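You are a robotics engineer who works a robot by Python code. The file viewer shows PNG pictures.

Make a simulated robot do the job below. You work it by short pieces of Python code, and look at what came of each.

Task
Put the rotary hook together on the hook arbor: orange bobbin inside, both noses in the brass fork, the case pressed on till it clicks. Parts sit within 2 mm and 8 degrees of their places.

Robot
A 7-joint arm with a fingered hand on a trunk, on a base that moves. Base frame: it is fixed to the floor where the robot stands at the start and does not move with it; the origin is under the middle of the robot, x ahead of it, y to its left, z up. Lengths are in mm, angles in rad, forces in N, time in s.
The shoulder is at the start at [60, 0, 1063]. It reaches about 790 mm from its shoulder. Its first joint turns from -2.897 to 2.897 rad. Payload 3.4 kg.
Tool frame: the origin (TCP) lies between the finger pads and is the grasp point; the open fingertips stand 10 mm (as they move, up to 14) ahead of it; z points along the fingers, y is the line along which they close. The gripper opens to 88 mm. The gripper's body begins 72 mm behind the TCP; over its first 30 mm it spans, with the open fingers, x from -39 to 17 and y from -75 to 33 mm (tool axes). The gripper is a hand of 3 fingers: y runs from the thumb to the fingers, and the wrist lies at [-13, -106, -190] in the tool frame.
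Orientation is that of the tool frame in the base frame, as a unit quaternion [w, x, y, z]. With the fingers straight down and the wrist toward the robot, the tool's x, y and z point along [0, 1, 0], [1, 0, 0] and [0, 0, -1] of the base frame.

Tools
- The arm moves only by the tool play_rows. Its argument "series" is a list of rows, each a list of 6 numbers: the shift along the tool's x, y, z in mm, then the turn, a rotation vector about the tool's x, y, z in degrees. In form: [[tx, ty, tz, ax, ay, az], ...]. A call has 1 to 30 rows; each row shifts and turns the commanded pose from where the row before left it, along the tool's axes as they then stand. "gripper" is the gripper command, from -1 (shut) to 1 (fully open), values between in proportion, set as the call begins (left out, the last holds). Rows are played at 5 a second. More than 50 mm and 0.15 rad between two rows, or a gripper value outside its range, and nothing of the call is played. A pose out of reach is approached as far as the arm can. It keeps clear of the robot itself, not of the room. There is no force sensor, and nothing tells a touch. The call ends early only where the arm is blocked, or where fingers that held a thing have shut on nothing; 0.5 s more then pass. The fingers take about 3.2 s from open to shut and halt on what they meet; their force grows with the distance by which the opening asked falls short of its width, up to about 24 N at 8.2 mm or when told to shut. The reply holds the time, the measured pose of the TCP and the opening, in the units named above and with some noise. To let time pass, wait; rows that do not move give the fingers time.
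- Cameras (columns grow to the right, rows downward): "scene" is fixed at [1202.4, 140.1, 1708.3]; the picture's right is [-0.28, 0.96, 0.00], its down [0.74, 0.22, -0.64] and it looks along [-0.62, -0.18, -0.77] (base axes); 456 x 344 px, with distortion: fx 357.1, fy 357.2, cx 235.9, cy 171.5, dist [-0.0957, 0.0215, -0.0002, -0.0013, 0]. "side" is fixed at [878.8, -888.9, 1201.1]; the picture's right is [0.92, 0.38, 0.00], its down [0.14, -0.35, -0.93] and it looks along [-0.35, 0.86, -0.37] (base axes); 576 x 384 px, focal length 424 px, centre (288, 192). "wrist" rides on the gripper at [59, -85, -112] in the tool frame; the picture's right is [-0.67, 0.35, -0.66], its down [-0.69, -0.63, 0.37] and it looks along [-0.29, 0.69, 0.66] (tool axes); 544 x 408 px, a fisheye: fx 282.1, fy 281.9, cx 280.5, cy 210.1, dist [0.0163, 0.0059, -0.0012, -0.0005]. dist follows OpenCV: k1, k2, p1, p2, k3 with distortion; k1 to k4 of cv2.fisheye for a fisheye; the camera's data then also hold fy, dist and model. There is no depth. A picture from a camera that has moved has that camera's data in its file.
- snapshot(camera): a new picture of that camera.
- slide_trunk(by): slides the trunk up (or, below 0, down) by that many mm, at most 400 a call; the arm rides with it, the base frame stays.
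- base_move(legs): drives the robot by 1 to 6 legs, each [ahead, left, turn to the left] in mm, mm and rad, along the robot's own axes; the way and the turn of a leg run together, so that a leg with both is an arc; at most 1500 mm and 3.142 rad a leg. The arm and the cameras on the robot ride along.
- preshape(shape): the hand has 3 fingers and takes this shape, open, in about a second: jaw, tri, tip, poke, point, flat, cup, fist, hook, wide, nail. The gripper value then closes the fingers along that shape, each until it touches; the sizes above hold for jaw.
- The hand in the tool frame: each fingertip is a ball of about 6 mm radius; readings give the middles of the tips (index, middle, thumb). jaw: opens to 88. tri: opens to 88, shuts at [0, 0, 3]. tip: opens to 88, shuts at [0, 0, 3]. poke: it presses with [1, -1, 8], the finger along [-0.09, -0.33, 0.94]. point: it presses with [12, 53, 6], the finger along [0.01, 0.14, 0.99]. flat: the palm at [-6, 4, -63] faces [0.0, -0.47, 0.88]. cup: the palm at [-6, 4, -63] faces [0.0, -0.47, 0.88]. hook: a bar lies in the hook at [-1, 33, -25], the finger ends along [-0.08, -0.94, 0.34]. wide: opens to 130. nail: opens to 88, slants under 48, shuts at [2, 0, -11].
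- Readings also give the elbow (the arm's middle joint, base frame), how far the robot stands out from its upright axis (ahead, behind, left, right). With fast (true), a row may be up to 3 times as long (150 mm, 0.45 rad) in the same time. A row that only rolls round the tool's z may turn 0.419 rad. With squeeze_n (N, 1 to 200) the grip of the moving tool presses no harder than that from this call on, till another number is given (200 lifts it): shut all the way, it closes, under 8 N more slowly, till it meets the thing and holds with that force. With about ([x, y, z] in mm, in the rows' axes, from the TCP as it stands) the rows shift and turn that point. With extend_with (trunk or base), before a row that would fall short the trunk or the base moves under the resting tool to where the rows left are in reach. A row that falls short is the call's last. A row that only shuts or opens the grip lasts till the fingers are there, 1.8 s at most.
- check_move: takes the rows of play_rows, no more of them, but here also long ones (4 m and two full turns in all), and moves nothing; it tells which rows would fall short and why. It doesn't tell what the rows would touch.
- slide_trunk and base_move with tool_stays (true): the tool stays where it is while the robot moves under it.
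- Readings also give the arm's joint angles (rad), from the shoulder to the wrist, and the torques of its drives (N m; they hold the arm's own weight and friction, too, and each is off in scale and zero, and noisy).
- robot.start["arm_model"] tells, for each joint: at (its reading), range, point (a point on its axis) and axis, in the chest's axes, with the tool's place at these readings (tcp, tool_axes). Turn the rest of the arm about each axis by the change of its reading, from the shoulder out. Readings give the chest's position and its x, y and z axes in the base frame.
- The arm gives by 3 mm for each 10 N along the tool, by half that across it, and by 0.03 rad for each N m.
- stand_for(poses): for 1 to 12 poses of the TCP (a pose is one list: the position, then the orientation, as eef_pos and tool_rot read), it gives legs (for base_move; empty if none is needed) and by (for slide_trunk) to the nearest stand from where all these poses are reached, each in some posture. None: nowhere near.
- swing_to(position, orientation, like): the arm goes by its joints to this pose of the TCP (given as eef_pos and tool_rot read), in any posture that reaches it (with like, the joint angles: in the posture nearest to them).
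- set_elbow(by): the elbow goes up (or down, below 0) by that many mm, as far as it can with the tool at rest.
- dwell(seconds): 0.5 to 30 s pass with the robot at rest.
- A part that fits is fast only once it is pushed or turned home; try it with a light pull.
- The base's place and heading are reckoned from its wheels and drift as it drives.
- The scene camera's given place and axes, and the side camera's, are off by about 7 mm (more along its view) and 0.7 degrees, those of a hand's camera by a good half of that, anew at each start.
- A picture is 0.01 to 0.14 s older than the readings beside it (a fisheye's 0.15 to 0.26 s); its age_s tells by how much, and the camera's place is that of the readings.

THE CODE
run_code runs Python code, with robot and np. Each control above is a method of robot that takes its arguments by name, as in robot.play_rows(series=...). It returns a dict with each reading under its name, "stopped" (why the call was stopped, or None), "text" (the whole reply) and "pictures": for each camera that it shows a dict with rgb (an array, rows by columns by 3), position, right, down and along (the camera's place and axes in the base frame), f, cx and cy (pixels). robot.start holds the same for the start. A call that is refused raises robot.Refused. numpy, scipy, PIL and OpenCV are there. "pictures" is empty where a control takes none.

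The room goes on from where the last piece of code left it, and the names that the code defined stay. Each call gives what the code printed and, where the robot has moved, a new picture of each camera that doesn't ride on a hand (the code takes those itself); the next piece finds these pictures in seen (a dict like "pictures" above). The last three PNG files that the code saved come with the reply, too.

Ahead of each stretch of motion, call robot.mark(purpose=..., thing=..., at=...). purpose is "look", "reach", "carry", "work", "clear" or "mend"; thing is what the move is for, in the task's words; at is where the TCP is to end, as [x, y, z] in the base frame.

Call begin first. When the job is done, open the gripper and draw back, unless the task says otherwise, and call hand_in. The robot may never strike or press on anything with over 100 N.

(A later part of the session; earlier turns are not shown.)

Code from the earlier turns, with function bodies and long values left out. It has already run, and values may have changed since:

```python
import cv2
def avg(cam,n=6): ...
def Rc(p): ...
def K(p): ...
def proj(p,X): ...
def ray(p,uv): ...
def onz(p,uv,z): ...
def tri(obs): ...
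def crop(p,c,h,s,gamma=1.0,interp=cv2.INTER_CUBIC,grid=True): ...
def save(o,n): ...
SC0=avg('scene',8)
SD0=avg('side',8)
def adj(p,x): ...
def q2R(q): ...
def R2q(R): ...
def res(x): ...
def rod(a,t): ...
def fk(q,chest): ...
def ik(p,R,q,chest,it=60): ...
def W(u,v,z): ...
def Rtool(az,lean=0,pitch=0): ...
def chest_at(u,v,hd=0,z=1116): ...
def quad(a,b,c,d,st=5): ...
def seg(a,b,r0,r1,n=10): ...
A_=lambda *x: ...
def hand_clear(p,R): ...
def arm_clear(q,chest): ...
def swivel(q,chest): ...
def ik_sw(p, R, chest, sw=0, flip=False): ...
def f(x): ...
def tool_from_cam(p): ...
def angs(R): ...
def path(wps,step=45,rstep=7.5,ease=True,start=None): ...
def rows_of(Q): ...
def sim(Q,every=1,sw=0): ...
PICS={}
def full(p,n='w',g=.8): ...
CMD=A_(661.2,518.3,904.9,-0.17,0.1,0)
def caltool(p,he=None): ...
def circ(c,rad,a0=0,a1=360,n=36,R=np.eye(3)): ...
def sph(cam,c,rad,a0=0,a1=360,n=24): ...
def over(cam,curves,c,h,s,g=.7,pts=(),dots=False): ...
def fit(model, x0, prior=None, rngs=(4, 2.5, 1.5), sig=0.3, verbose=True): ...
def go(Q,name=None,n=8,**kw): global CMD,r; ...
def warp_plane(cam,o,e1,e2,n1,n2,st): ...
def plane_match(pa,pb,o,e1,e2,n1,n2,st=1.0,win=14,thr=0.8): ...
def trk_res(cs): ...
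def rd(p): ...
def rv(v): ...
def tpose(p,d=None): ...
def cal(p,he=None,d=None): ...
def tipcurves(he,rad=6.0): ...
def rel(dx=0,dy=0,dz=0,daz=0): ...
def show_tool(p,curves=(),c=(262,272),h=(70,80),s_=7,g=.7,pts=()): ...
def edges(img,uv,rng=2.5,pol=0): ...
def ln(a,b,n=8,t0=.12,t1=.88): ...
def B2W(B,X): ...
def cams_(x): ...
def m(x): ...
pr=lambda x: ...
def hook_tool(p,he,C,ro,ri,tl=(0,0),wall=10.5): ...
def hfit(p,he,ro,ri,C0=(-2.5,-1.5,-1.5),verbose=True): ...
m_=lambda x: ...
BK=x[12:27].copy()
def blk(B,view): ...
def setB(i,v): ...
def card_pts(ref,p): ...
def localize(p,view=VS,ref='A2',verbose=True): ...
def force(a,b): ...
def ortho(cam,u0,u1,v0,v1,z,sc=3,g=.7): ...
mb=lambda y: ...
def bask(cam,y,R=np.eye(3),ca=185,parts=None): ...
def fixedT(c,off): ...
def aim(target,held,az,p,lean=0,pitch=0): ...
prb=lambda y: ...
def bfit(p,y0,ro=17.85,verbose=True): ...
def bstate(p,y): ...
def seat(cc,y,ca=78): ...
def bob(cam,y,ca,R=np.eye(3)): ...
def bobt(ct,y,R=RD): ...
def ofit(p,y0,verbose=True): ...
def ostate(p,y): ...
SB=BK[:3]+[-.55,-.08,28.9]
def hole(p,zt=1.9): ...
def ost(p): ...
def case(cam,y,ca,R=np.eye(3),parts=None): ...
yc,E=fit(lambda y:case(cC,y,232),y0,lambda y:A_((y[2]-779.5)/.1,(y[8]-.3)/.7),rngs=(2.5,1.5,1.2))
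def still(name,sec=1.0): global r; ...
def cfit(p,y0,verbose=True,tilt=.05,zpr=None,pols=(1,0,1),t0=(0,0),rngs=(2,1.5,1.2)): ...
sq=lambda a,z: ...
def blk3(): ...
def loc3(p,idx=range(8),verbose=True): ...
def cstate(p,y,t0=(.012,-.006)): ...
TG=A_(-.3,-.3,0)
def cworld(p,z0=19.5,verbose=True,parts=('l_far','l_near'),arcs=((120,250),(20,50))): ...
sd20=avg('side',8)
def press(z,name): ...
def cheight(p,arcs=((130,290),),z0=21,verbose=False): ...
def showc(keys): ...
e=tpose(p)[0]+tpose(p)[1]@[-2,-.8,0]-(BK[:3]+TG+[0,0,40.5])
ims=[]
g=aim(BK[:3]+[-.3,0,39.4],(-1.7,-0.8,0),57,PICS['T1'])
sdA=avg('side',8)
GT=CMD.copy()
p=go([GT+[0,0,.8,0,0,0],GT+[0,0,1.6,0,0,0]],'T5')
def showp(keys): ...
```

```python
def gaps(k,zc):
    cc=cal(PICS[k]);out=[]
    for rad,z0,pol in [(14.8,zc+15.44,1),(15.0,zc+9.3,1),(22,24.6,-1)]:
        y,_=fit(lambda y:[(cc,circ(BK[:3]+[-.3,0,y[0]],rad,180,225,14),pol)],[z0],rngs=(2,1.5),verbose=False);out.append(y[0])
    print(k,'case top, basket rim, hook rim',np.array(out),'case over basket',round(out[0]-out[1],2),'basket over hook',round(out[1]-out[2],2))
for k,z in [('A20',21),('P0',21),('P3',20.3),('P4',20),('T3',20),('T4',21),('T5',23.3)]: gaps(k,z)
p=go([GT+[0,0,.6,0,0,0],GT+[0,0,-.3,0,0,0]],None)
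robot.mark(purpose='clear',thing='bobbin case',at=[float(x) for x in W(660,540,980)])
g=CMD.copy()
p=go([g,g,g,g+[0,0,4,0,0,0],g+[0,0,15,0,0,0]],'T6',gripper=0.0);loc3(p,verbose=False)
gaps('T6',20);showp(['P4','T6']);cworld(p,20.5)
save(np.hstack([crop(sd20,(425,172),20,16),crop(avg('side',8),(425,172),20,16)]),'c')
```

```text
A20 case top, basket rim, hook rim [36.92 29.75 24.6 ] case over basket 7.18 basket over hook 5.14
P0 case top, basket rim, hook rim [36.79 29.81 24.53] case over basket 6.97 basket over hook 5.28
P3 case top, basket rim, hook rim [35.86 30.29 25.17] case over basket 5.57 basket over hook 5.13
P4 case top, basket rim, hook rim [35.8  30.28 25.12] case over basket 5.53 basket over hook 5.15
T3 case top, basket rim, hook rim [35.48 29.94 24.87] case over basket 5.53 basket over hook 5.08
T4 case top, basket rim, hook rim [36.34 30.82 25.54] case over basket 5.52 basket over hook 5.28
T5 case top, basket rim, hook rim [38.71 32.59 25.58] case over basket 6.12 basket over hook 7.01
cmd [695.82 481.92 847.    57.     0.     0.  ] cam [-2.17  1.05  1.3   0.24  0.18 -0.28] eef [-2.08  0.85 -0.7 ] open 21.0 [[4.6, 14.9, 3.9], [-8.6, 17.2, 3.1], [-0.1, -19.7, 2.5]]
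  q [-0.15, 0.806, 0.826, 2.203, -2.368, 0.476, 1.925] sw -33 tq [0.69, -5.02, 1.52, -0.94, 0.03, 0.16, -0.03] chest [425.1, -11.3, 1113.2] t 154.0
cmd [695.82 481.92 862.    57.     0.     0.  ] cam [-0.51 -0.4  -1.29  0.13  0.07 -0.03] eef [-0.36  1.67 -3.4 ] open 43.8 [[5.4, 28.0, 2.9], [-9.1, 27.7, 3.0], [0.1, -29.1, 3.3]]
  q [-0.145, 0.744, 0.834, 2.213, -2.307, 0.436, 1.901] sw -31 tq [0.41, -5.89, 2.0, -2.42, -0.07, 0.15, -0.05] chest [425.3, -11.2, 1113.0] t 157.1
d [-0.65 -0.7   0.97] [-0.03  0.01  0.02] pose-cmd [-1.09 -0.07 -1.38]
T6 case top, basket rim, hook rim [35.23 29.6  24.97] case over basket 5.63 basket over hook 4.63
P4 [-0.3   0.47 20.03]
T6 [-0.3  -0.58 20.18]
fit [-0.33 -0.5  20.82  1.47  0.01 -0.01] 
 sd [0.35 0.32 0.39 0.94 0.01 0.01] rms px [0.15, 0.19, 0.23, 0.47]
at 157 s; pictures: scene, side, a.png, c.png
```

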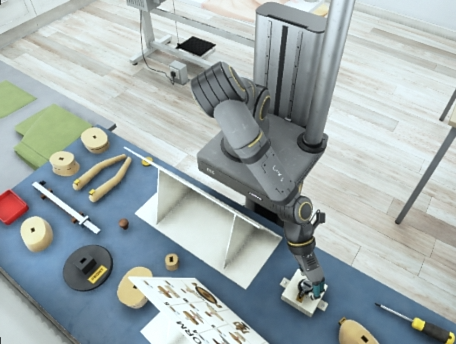

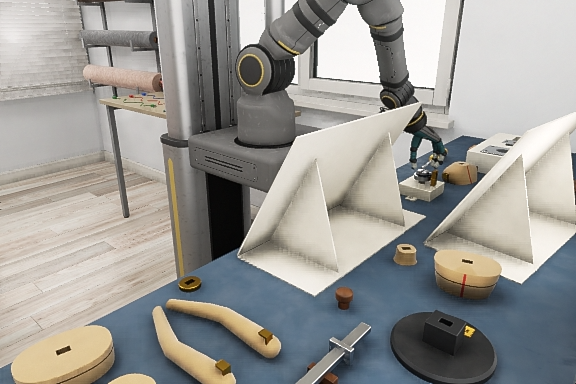

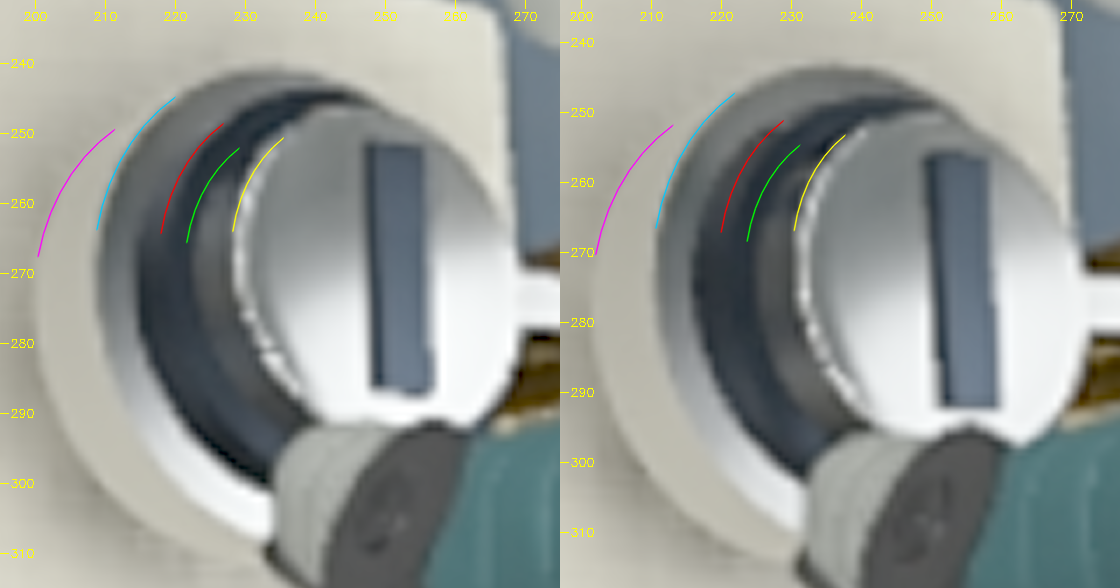

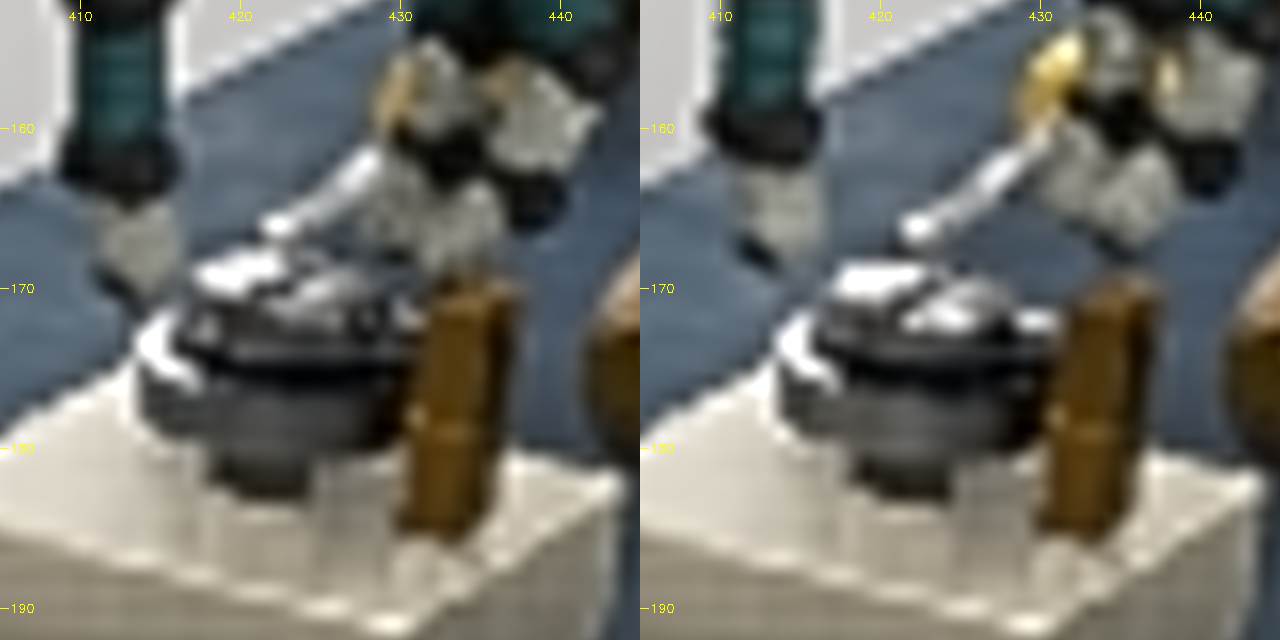

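```python
Q=path([(692,490,895,54),(660,540,980,35)],step=35);sim(Q,2,-32)
p=go(Q,'F',gripper=1);full(p)
cc=cal(p)
save(np.hstack([crop(cc,proj(cc,SB+[8,0,0])[0],40,8,.6),crop(avg('side',8),(425,174),20,16),crop(avg('scene',8),(304,289),20,16)]),'a')
sc=avg('scene',6);sd=avg('side',6)
d1=np.clip(np.abs(sc['rgb']-SC0['rgb'])*3,0,255).astype(np.uint8);d2=np.clip(np.abs(sd['rgb']-SD0['rgb'])*3,0,255).astype(np.uint8)
save(cv2.resize(np.hstack([d1,d2[40:]]),None,fx=1.6,fy=1.6),'b')
```

```text
0 [695. 485. 877.  56.   0.   0.] [-0.1   0.72  0.92  2.21 -2.15  0.45  1.78] ('wrist', 41)
2 [682. 506. 933.  48.   0.   0.] [-0.06  0.63  1.12  2.18 -1.74  0.6   1.61] ('wrist', 91)
4 [664. 534. 973.  37.   0.   0.] [-0.18  0.6   1.19  2.06 -1.52  0.82  1.64] ('wrist', 142)
5 [660. 540. 980.  35.   0.   0.] [-0.22  0.6   1.18  2.03 -1.49  0.86  1.65] ('wrist', 152)
cmd [660. 540. 980.  35.   0.   0.] cam [-0.72 -1.   -1.87  0.11 -0.   -0.29] eef [-2.38 -1.07 -1.8 ] open 87.1 [[5.1, 46.0, 3.7], [-9.1, 50.2, 4.4], [-0.3, -50.1, 1.3]]
  q [-0.429, 0.414, 0.904, 2.047, -1.333, 0.682, 1.635] sw -19 tq [0.37, -5.34, 1.23, -3.78, -0.18, -0.04, -0.03] chest [425.2, -11.0, 1112.6] t 159.3
at 159 s; pictures: scene, side, w.png, a.png, b.png
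```

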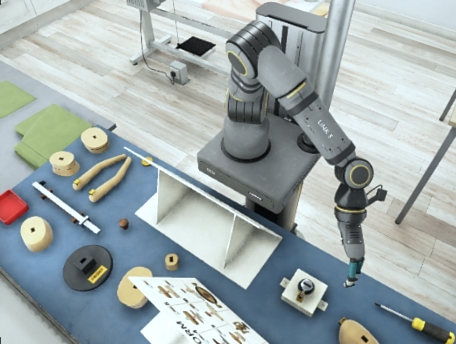

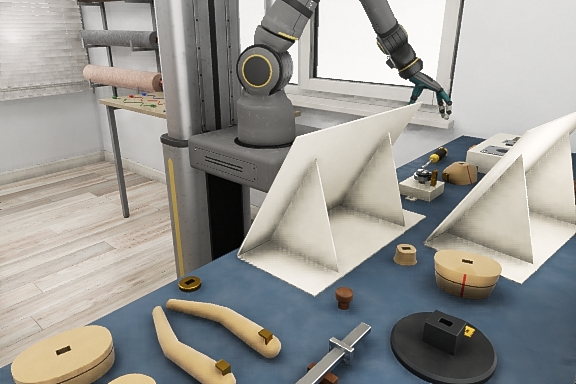

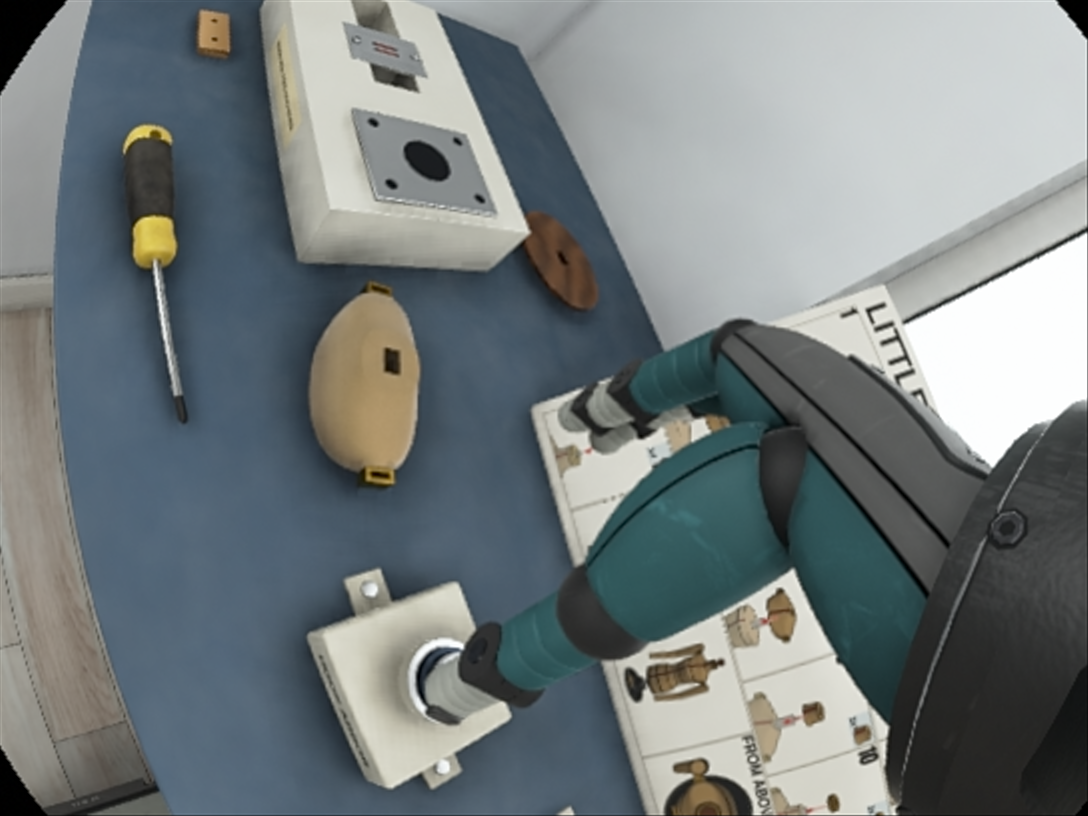

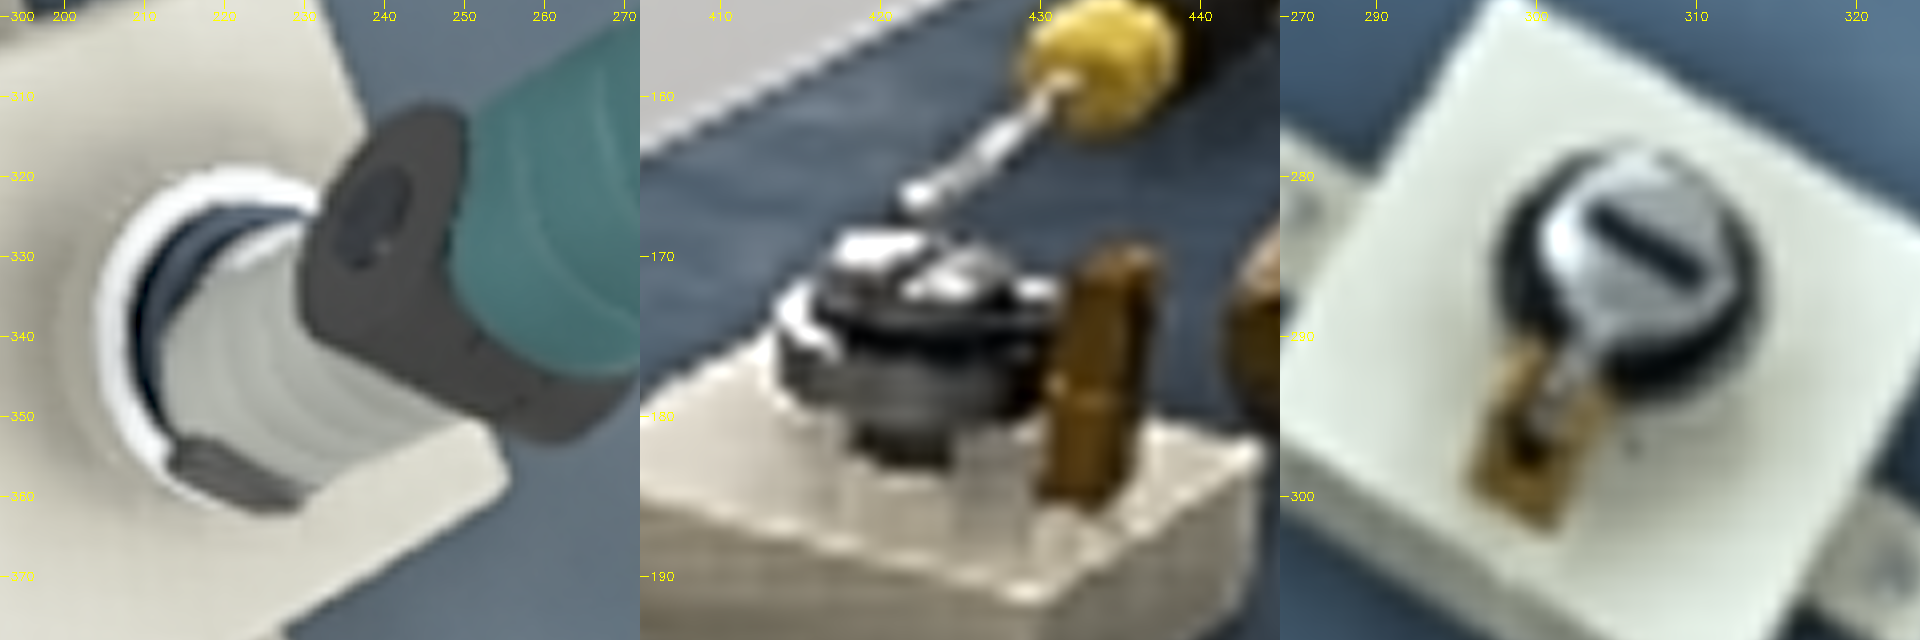

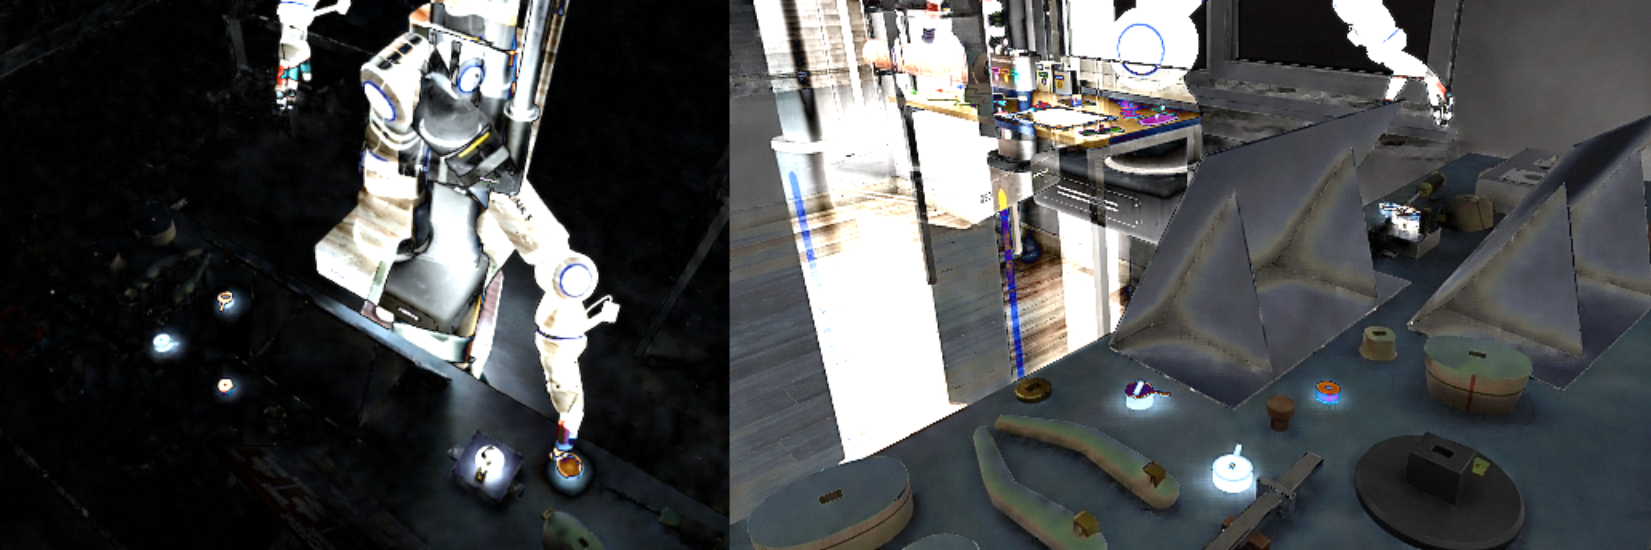

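Request:
hand_in()

```text
Handed in.
```

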